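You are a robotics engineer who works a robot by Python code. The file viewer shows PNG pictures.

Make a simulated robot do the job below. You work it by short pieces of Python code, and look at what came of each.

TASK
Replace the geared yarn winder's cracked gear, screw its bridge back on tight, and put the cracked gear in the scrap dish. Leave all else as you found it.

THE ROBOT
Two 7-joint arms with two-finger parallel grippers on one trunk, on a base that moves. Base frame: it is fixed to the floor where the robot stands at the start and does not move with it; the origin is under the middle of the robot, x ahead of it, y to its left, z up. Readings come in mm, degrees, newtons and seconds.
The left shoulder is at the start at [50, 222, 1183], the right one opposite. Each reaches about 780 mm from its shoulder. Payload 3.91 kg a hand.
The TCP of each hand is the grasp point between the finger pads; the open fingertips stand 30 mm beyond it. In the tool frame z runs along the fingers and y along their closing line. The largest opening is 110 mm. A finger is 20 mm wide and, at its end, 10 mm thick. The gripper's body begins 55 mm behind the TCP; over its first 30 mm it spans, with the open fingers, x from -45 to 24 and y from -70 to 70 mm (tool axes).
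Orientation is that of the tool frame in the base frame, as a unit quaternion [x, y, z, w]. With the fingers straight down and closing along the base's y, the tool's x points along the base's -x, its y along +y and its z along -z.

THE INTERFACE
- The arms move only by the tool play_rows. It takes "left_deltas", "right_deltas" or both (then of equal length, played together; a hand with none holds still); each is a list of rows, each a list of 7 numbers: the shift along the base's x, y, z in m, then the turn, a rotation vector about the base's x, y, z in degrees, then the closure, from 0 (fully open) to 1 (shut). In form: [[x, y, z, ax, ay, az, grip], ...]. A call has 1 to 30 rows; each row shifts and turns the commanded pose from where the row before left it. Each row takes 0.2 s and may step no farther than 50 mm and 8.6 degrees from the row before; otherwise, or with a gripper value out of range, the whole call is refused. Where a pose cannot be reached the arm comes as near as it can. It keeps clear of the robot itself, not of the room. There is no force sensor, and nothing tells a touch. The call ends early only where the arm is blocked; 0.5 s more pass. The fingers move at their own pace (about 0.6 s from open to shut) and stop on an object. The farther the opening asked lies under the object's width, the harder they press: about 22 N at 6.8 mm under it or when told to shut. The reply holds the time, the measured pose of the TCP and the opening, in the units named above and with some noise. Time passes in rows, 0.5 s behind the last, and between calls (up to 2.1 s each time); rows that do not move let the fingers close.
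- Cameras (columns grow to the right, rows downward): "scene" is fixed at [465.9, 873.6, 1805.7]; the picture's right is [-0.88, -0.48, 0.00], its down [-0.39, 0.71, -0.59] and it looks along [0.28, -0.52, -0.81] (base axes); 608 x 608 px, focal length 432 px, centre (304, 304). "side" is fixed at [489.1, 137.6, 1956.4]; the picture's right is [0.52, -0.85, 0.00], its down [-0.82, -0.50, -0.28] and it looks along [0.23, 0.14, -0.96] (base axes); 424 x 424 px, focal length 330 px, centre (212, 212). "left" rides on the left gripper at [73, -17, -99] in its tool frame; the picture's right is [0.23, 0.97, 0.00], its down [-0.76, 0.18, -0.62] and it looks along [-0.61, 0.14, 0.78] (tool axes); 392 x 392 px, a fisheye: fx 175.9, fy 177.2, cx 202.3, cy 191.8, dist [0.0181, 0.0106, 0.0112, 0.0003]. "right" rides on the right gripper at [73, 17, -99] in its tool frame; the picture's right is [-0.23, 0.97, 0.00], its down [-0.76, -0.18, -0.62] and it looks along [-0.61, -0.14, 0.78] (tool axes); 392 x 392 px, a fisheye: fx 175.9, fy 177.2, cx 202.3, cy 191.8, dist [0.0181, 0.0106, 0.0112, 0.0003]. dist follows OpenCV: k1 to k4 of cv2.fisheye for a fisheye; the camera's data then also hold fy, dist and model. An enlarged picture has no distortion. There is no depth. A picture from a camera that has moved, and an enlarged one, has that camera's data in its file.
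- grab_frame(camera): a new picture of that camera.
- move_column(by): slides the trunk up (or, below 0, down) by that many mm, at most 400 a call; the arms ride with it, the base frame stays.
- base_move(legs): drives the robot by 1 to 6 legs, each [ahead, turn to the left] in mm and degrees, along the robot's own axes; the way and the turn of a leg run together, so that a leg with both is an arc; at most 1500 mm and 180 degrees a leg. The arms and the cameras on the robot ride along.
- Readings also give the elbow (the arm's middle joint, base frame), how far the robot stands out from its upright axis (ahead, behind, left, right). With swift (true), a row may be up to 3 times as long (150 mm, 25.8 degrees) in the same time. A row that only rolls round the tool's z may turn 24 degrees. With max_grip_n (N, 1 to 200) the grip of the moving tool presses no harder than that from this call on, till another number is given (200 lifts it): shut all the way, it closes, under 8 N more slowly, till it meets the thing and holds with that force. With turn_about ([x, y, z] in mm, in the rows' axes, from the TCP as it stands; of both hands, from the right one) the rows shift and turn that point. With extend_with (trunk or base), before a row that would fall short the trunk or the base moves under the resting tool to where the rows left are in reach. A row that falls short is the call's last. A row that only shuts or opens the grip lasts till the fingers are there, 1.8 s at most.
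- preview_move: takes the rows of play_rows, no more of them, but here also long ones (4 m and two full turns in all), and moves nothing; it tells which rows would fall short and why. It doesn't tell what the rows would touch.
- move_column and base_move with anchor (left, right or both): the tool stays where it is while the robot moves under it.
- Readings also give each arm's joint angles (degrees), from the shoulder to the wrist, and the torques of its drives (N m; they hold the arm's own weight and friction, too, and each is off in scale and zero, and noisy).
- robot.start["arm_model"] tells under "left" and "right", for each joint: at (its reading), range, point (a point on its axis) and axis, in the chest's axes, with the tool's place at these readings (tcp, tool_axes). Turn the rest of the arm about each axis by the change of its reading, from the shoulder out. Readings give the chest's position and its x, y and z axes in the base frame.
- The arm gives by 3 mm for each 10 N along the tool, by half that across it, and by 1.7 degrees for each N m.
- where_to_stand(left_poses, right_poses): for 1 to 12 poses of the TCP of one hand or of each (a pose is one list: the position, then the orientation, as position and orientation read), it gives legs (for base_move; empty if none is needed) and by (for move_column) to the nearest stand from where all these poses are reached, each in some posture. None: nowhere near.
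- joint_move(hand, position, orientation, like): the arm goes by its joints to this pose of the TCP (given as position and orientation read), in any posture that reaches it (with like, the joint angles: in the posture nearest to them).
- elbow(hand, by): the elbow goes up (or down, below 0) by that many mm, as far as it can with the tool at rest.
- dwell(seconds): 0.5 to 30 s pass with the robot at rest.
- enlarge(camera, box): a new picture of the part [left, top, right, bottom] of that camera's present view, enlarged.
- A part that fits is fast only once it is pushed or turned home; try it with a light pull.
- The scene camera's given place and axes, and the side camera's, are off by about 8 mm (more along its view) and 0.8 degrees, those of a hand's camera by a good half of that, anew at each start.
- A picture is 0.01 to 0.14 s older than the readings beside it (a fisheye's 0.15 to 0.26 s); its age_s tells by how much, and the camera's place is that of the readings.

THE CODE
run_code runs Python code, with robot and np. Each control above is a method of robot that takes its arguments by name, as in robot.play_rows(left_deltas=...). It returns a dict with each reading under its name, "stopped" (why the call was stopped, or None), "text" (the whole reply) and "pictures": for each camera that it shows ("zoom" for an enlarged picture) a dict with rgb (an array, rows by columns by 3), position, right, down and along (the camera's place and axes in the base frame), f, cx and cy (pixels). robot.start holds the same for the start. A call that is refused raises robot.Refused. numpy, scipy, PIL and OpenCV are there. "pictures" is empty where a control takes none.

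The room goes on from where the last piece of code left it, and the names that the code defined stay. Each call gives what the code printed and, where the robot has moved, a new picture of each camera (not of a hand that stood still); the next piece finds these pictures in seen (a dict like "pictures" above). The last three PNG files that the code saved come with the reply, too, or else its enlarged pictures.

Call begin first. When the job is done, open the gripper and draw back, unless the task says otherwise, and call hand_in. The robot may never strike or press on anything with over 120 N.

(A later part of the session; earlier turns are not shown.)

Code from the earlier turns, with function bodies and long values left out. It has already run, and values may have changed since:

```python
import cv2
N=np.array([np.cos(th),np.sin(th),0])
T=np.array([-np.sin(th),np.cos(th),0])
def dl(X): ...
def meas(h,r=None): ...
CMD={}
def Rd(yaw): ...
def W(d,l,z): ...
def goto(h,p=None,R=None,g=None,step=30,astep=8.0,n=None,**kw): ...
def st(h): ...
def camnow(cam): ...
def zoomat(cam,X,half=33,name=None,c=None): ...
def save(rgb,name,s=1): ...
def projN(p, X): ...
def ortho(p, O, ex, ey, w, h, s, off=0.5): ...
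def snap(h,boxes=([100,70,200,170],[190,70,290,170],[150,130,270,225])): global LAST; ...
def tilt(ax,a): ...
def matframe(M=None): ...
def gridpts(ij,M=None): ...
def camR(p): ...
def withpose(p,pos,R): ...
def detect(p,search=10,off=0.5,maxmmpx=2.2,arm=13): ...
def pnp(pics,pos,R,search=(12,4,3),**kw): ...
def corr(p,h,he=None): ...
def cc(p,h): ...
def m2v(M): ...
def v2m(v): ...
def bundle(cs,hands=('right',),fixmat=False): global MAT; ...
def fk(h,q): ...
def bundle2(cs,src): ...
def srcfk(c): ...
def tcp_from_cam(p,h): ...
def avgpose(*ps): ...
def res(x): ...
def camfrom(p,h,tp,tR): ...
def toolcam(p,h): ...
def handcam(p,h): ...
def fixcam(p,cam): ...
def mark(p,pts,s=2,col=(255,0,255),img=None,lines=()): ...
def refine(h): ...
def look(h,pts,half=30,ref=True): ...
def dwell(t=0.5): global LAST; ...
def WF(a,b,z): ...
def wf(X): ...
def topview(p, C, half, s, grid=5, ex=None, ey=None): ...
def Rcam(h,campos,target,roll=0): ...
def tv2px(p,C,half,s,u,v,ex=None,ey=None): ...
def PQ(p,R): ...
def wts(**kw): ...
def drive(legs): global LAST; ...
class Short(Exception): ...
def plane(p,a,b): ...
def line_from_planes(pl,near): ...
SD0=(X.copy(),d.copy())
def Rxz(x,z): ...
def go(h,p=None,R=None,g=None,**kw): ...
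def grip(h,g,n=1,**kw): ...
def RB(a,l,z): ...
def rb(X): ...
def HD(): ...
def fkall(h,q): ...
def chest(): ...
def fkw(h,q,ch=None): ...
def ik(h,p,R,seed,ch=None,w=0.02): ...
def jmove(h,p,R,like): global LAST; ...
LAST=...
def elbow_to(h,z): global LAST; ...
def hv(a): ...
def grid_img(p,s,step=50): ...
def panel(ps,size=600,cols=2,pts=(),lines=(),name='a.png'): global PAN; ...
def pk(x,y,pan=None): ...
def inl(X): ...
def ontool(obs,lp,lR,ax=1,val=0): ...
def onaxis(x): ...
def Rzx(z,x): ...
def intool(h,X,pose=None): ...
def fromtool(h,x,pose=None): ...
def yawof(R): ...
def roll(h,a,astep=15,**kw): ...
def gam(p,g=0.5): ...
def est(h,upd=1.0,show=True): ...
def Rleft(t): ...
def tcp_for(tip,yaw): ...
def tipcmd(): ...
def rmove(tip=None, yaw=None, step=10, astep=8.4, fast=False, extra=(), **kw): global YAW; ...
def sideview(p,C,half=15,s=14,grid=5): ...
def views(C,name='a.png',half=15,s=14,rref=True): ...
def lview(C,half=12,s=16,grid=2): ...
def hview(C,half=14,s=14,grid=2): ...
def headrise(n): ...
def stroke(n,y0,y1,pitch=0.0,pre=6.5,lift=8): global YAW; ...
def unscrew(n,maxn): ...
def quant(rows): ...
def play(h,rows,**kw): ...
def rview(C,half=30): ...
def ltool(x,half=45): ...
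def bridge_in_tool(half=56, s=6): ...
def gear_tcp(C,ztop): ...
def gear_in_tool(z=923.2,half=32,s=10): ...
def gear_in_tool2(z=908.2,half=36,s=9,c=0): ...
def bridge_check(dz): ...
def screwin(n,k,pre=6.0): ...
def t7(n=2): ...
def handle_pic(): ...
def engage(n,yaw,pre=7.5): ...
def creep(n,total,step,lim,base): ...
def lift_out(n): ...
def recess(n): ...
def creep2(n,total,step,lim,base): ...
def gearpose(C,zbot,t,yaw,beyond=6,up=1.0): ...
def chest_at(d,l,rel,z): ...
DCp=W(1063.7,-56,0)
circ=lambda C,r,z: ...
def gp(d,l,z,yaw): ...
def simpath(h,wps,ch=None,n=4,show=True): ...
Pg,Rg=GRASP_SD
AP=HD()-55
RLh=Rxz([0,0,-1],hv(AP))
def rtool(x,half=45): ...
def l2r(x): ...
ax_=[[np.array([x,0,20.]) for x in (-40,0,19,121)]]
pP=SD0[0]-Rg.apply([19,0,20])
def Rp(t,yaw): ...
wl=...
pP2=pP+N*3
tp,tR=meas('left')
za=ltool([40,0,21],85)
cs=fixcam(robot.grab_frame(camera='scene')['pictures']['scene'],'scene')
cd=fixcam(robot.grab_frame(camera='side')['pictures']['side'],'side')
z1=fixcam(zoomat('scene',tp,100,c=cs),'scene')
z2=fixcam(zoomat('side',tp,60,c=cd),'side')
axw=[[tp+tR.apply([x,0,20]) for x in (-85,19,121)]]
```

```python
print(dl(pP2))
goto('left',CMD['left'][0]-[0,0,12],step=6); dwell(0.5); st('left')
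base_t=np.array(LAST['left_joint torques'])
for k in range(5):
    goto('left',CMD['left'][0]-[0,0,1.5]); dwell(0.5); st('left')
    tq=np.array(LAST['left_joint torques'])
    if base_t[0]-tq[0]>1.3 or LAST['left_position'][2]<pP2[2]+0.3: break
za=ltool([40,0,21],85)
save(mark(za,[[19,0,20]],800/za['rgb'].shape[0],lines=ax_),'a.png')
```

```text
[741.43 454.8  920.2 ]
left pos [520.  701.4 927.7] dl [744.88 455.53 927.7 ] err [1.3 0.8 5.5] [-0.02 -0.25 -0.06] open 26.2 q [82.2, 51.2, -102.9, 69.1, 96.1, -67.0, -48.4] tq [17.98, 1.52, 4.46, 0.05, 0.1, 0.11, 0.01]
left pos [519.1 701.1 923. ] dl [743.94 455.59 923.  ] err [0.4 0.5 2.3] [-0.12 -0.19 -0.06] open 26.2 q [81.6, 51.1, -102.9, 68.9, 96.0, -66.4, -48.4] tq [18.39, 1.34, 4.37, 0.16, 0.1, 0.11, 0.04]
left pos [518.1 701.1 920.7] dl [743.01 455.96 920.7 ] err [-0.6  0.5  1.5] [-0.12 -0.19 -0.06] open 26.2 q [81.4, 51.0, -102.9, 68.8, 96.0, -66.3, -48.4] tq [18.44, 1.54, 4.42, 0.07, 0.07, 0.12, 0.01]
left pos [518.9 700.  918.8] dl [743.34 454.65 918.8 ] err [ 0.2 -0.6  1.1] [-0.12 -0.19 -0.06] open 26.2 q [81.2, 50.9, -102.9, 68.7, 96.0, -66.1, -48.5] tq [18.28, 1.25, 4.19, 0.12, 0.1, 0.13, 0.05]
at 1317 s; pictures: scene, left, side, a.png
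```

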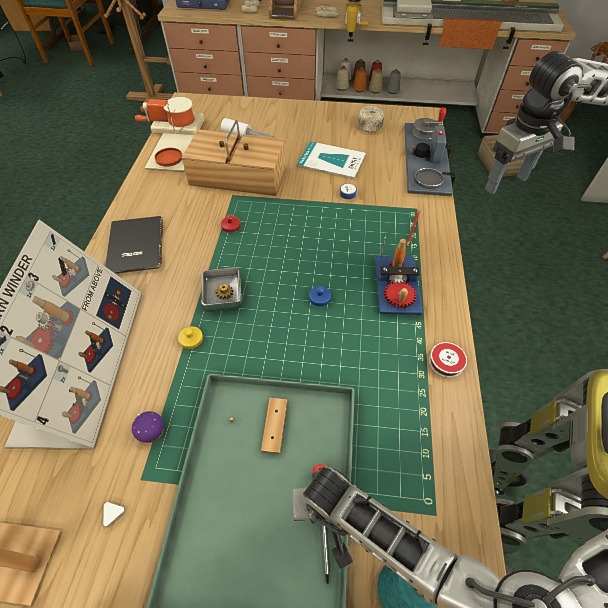

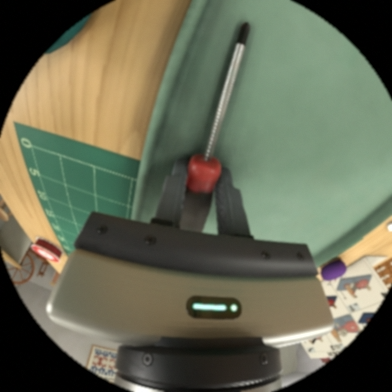

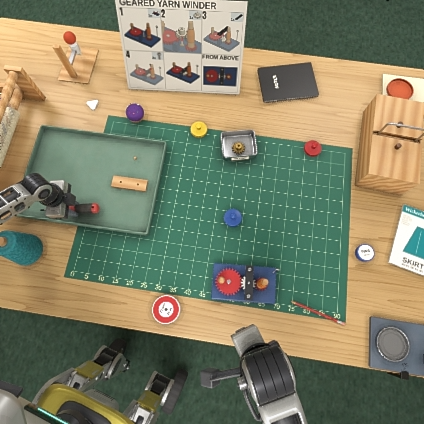

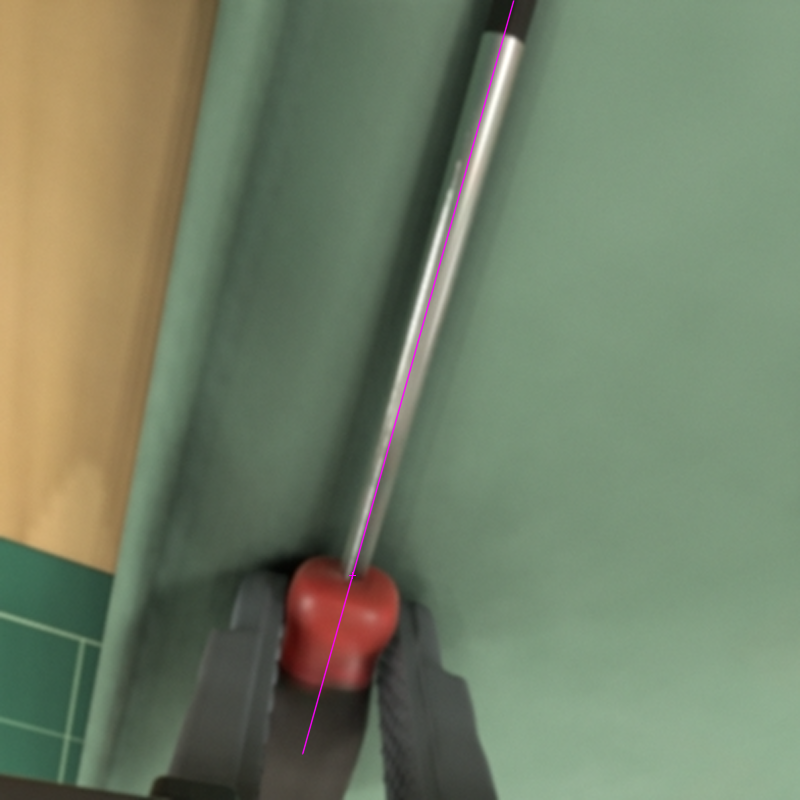

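```python
for k in range(2):
    goto('left',CMD['left'][0]-[0,0,1.0]); dwell(0.5); st('left')
    if 18.3-LAST['left_joint torques'][0]>1.0: break
grip('left',1-30/110,1); dwell(0.5); st('left')
grip('left',1-42/110,1); dwell(0.8); st('left')
za=ltool([40,0,21],85)
goto('left',CMD['left'][0]+[0,0,40],step=10)
goto('left',CMD['left'][0]+[0,0,90]+N*10-T*30,step=30)
dwell(0.5)
zs,_=look('left',[SD0[0]],half=[75],ref=False)
save(np.hstack([mark(za,[[19,0,20]],800/za['rgb'].shape[0],lines=ax_)[:800,:800],mark(zs[0],[],800/zs[0]['rgb'].shape[0],lines=[[SD0[0]+SD0[1]*x for x in (-104,0,102)]])[:800,:800]]),'a.png')
```

```text
left pos [517.6 699.6 919. ] dl [741.99 454.76 919.  ] err [-1.1 -1.   2.3] [ 0.13 -0.2  -0.06] open 26.2 q [81.2, 51.0, -102.9, 68.9, 95.7, -66.1, -48.2] tq [16.58, 1.85, 3.83, 0.16, 0.14, -0.01, 0.06]
left pos [517.6 699.6 919. ] dl [741.99 454.76 919.  ] err [-1.1 -1.   2.3] [ 0.13 -0.2  -0.06] open 30.2 q [81.2, 51.0, -102.9, 69.0, 95.7, -66.1, -48.2] tq [17.81, 1.3, 4.11, 0.06, 0.08, 0.13, 0.04]
left pos [517.6 699.6 919. ] dl [741.99 454.76 919.  ] err [-1.1 -1.   2.3] [ 0.13 -0.2  -0.06] open 42.2 q [81.2, 51.0, -102.9, 69.0, 95.7, -66.1, -48.2] tq [17.64, 1.42, 4.35, 0.14, 0.08, 0.15, 0.05]
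at 1324 s; pictures: scene, left, side, a.png
```

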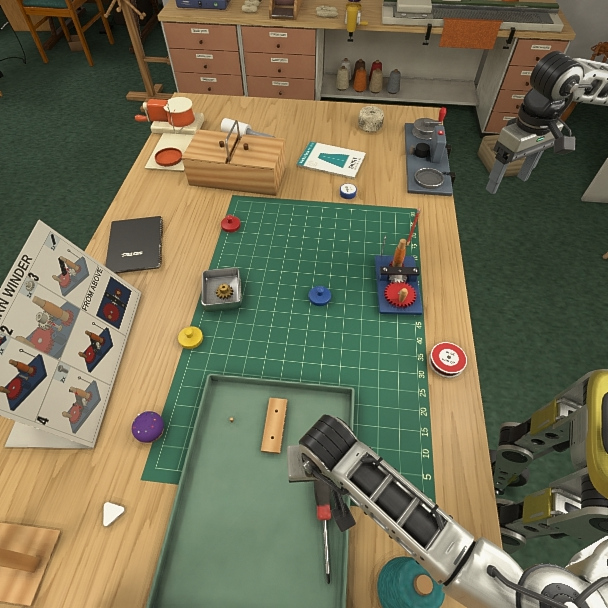

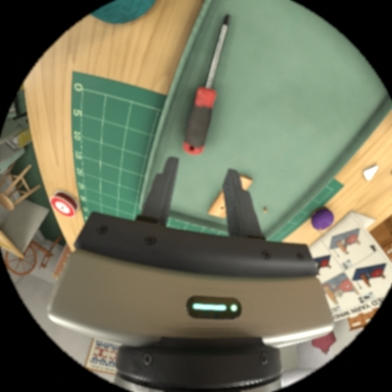

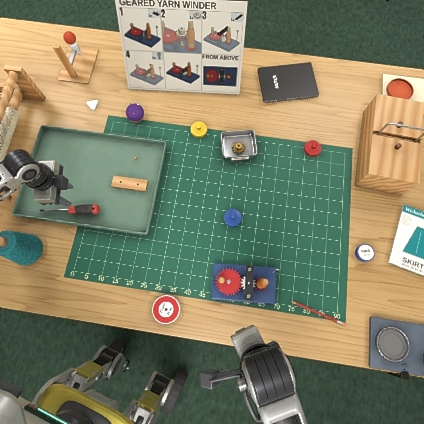

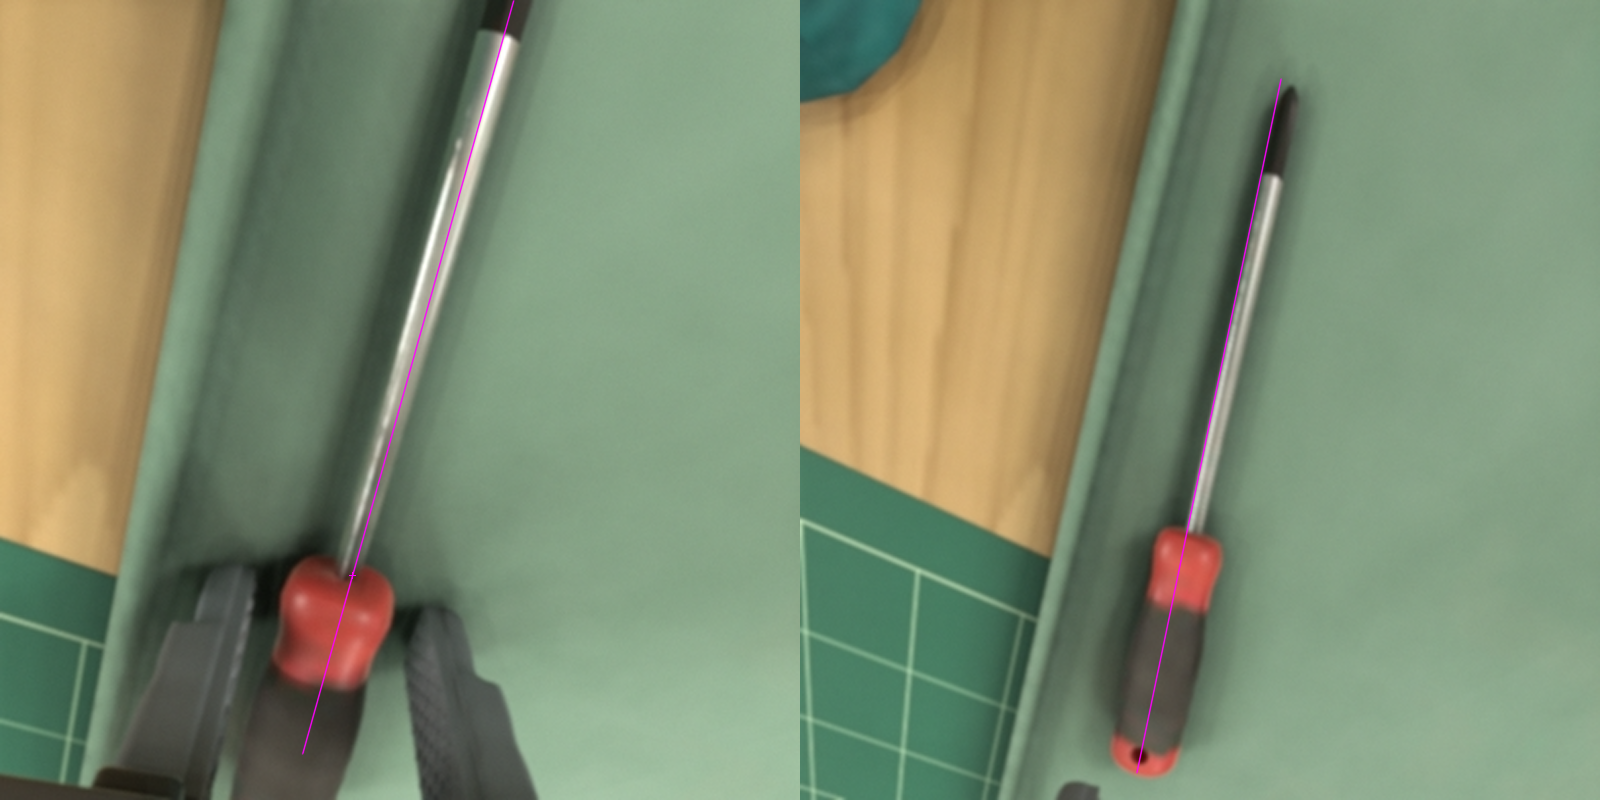

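```python
go('left',W(720,350,1170),Rp(10,AP+25),step=30,astep=6)
go('left',RB(440,230,1190),Rp(25,HD()-20),g=0.0,step=30,astep=6)
grip('right',0.0,1)
st('left'); st('right'); print(dl(np.array(LAST['left_elbow'])))
r=drive([[-200,0]])
dwell(2)
cs=fixcam(robot.grab_frame(camera='scene')['pictures']['scene'],'scene')
cd=fixcam(robot.grab_frame(camera='side')['pictures']['side'],'side')
s0=robot.start['pictures']
def dif(a,b): 
    d=np.abs(cv2.GaussianBlur(a,(0,0),1).astype(float)-cv2.GaussianBlur(b,(0,0),1).astype(float)).max(2); return np.repeat(np.clip(d*4,0,255)[...,None],3,2).astype(np.uint8)
rs=lambda a:cv2.resize(a,(608,608),interpolation=cv2.INTER_CUBIC)
save(np.vstack([np.hstack([rs(s0[k]['rgb']),rs(c['rgb']),rs(dif(s0[k]['rgb'],c['rgb']))]) for k,c in (('scene',cs),('side',cd))]),'a.png')
Cw=W(592,-145,925)
z1=fixcam(zoomat('scene',Cw,42,c=cs),'scene'); z2=fixcam(zoomat('side',Cw,40,c=cd),'side'); z3=fixcam(zoomat('side',DCp+[0,0,900],30,c=cd),'side'); z4=fixcam(zoomat('scene',W(592,-140,925),20,c=cs),'scene')
panel([z1,z2,z4,z3],size=750,name='b.png')
```

```text
left pos [ 458.7  564.  1190. ] dl [ 636.58  351.1  1190.  ] err [1.7 2.2 1. ] [0.19 0.15 0.21] open 110.1 q [106.8, 62.9, -85.4, 116.4, 91.5, -83.5, 34.8] tq [12.84, -1.42, 4.65, -0.72, -0.14, 0.51, 0.01]
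right pos [ 452.4   26.9 1261. ] dl [ 429.53 -144.53 1261.  ] err [1.3 0.4 1. ] [0.12 0.06 0.29] open 110.1 q [141.1, 60.7, -113.2, 104.4, -61.1, 105.5, -97.5] tq [7.67, -4.57, 5.67, -0.96, 0.07, 0.02, 0.21]
[ 458.32  653.6  1289.5 ]
stopped None [-154.3, 252.1, 7.0] [ -48.21  292.56 1241.7 ] -14.951739012560708
at 1333 s; pictures: scene, right, left, side, a.png, b.png
```

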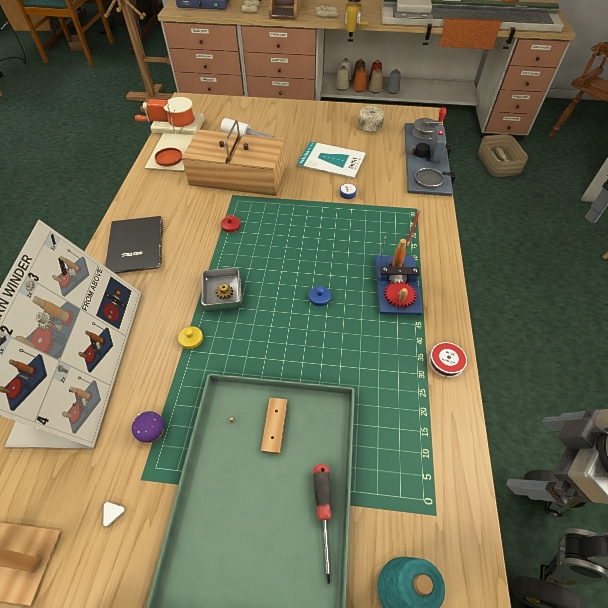

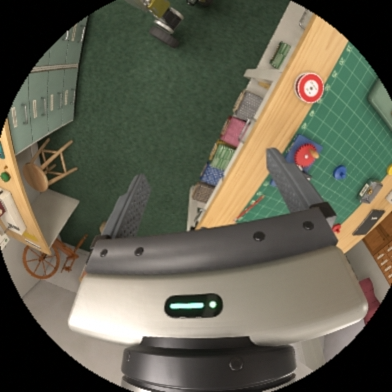

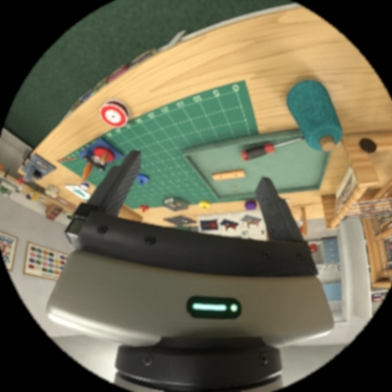

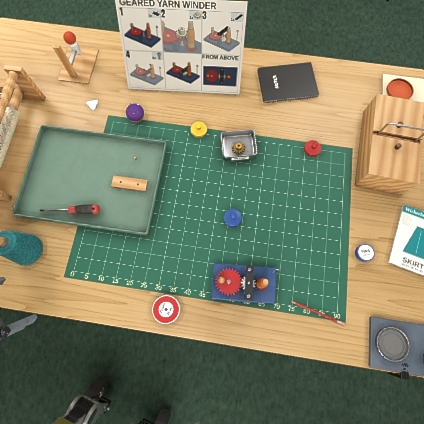

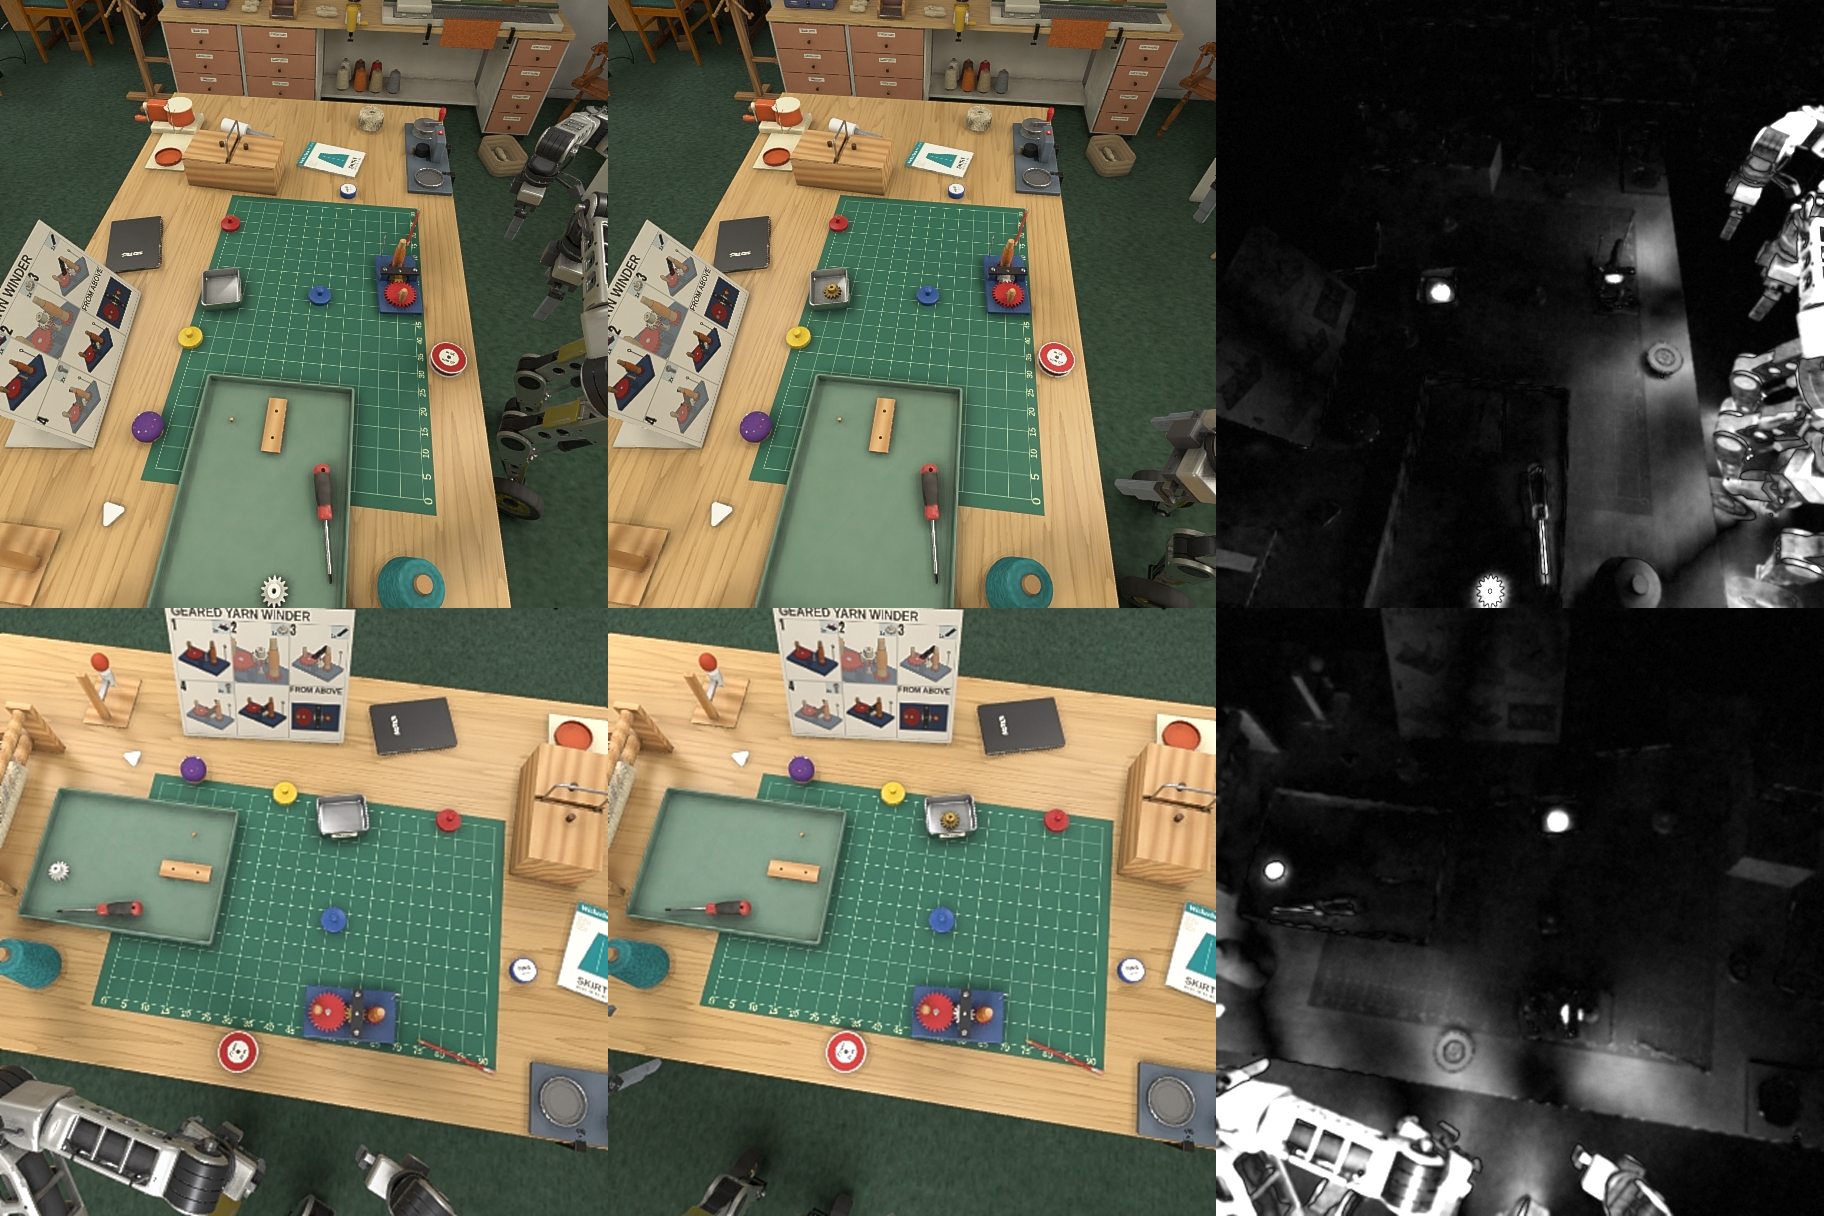

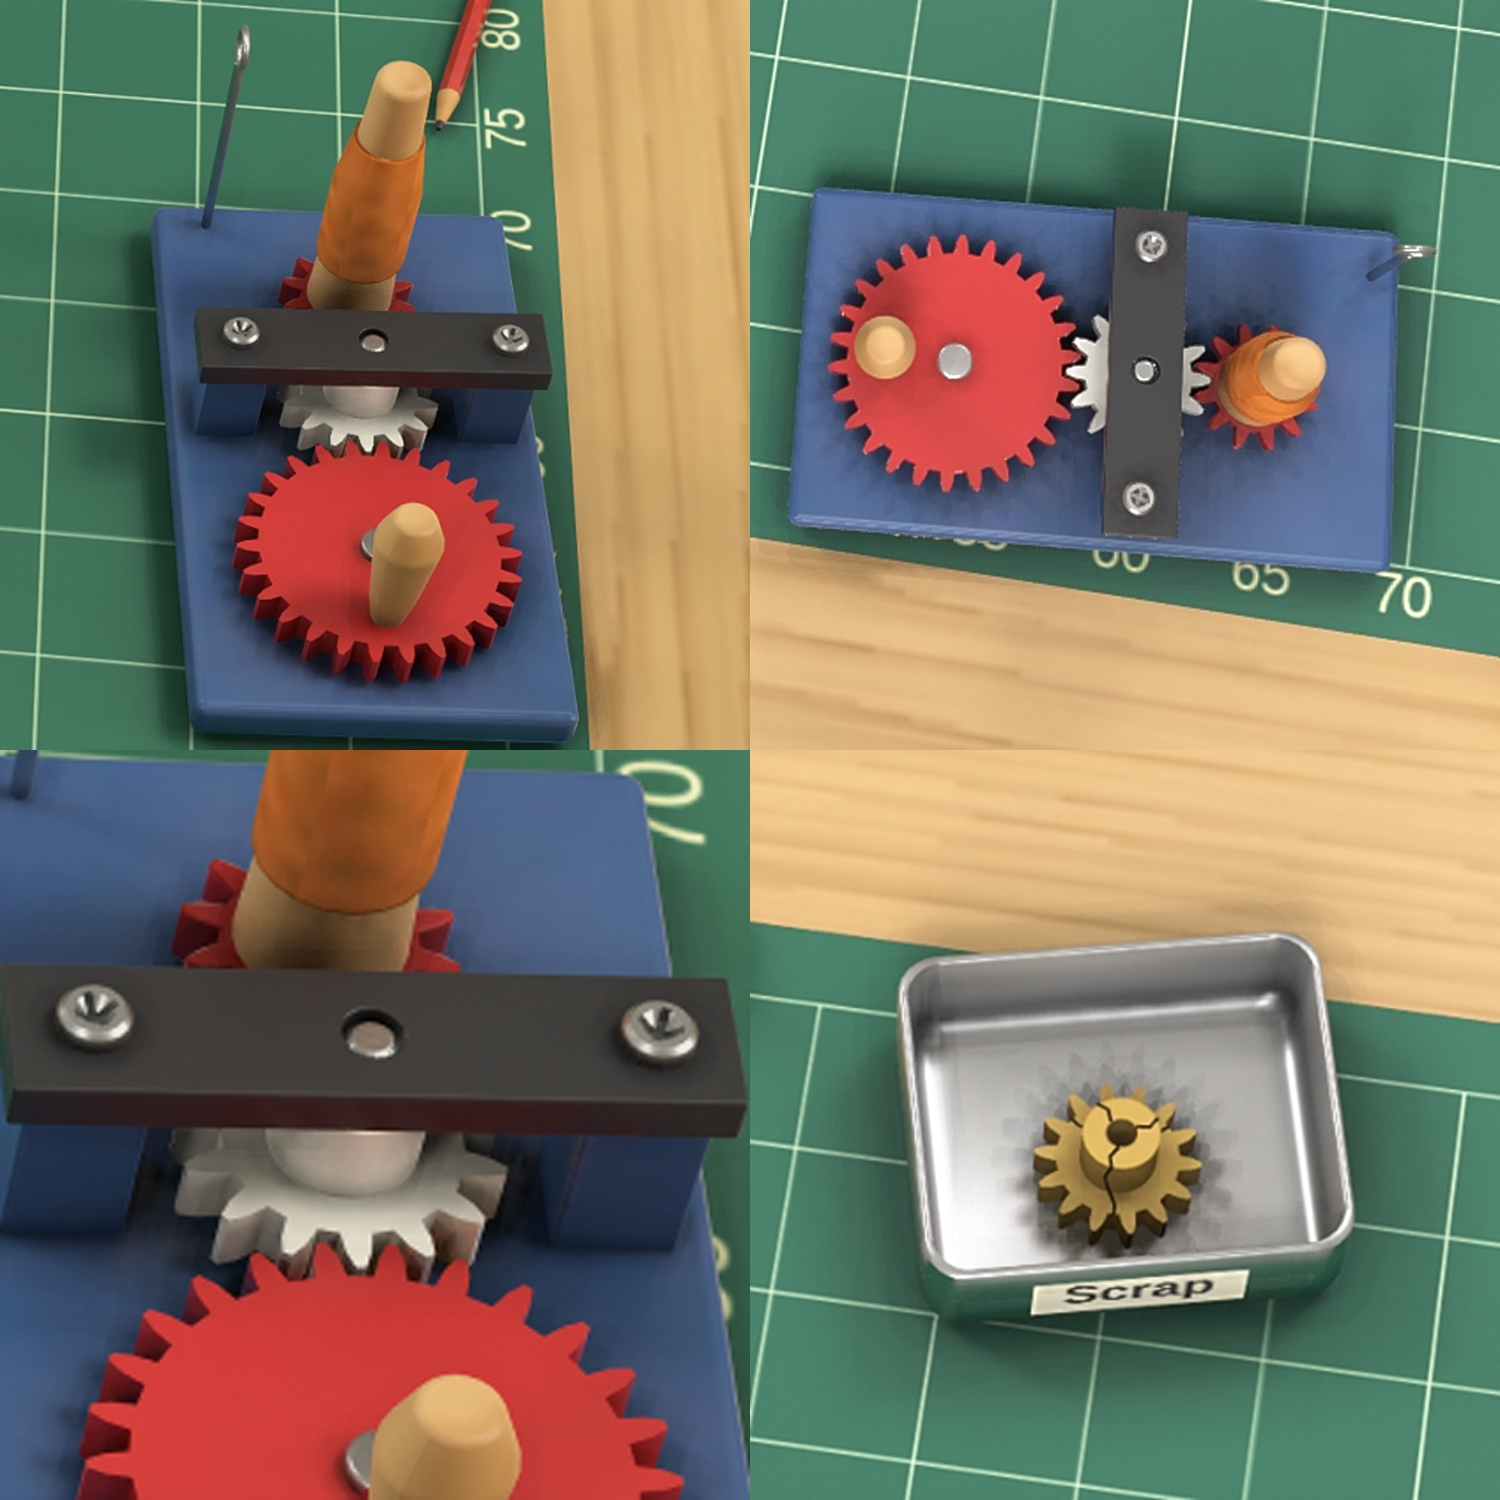

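Request:
hand_in()

```text
Handed in.
```

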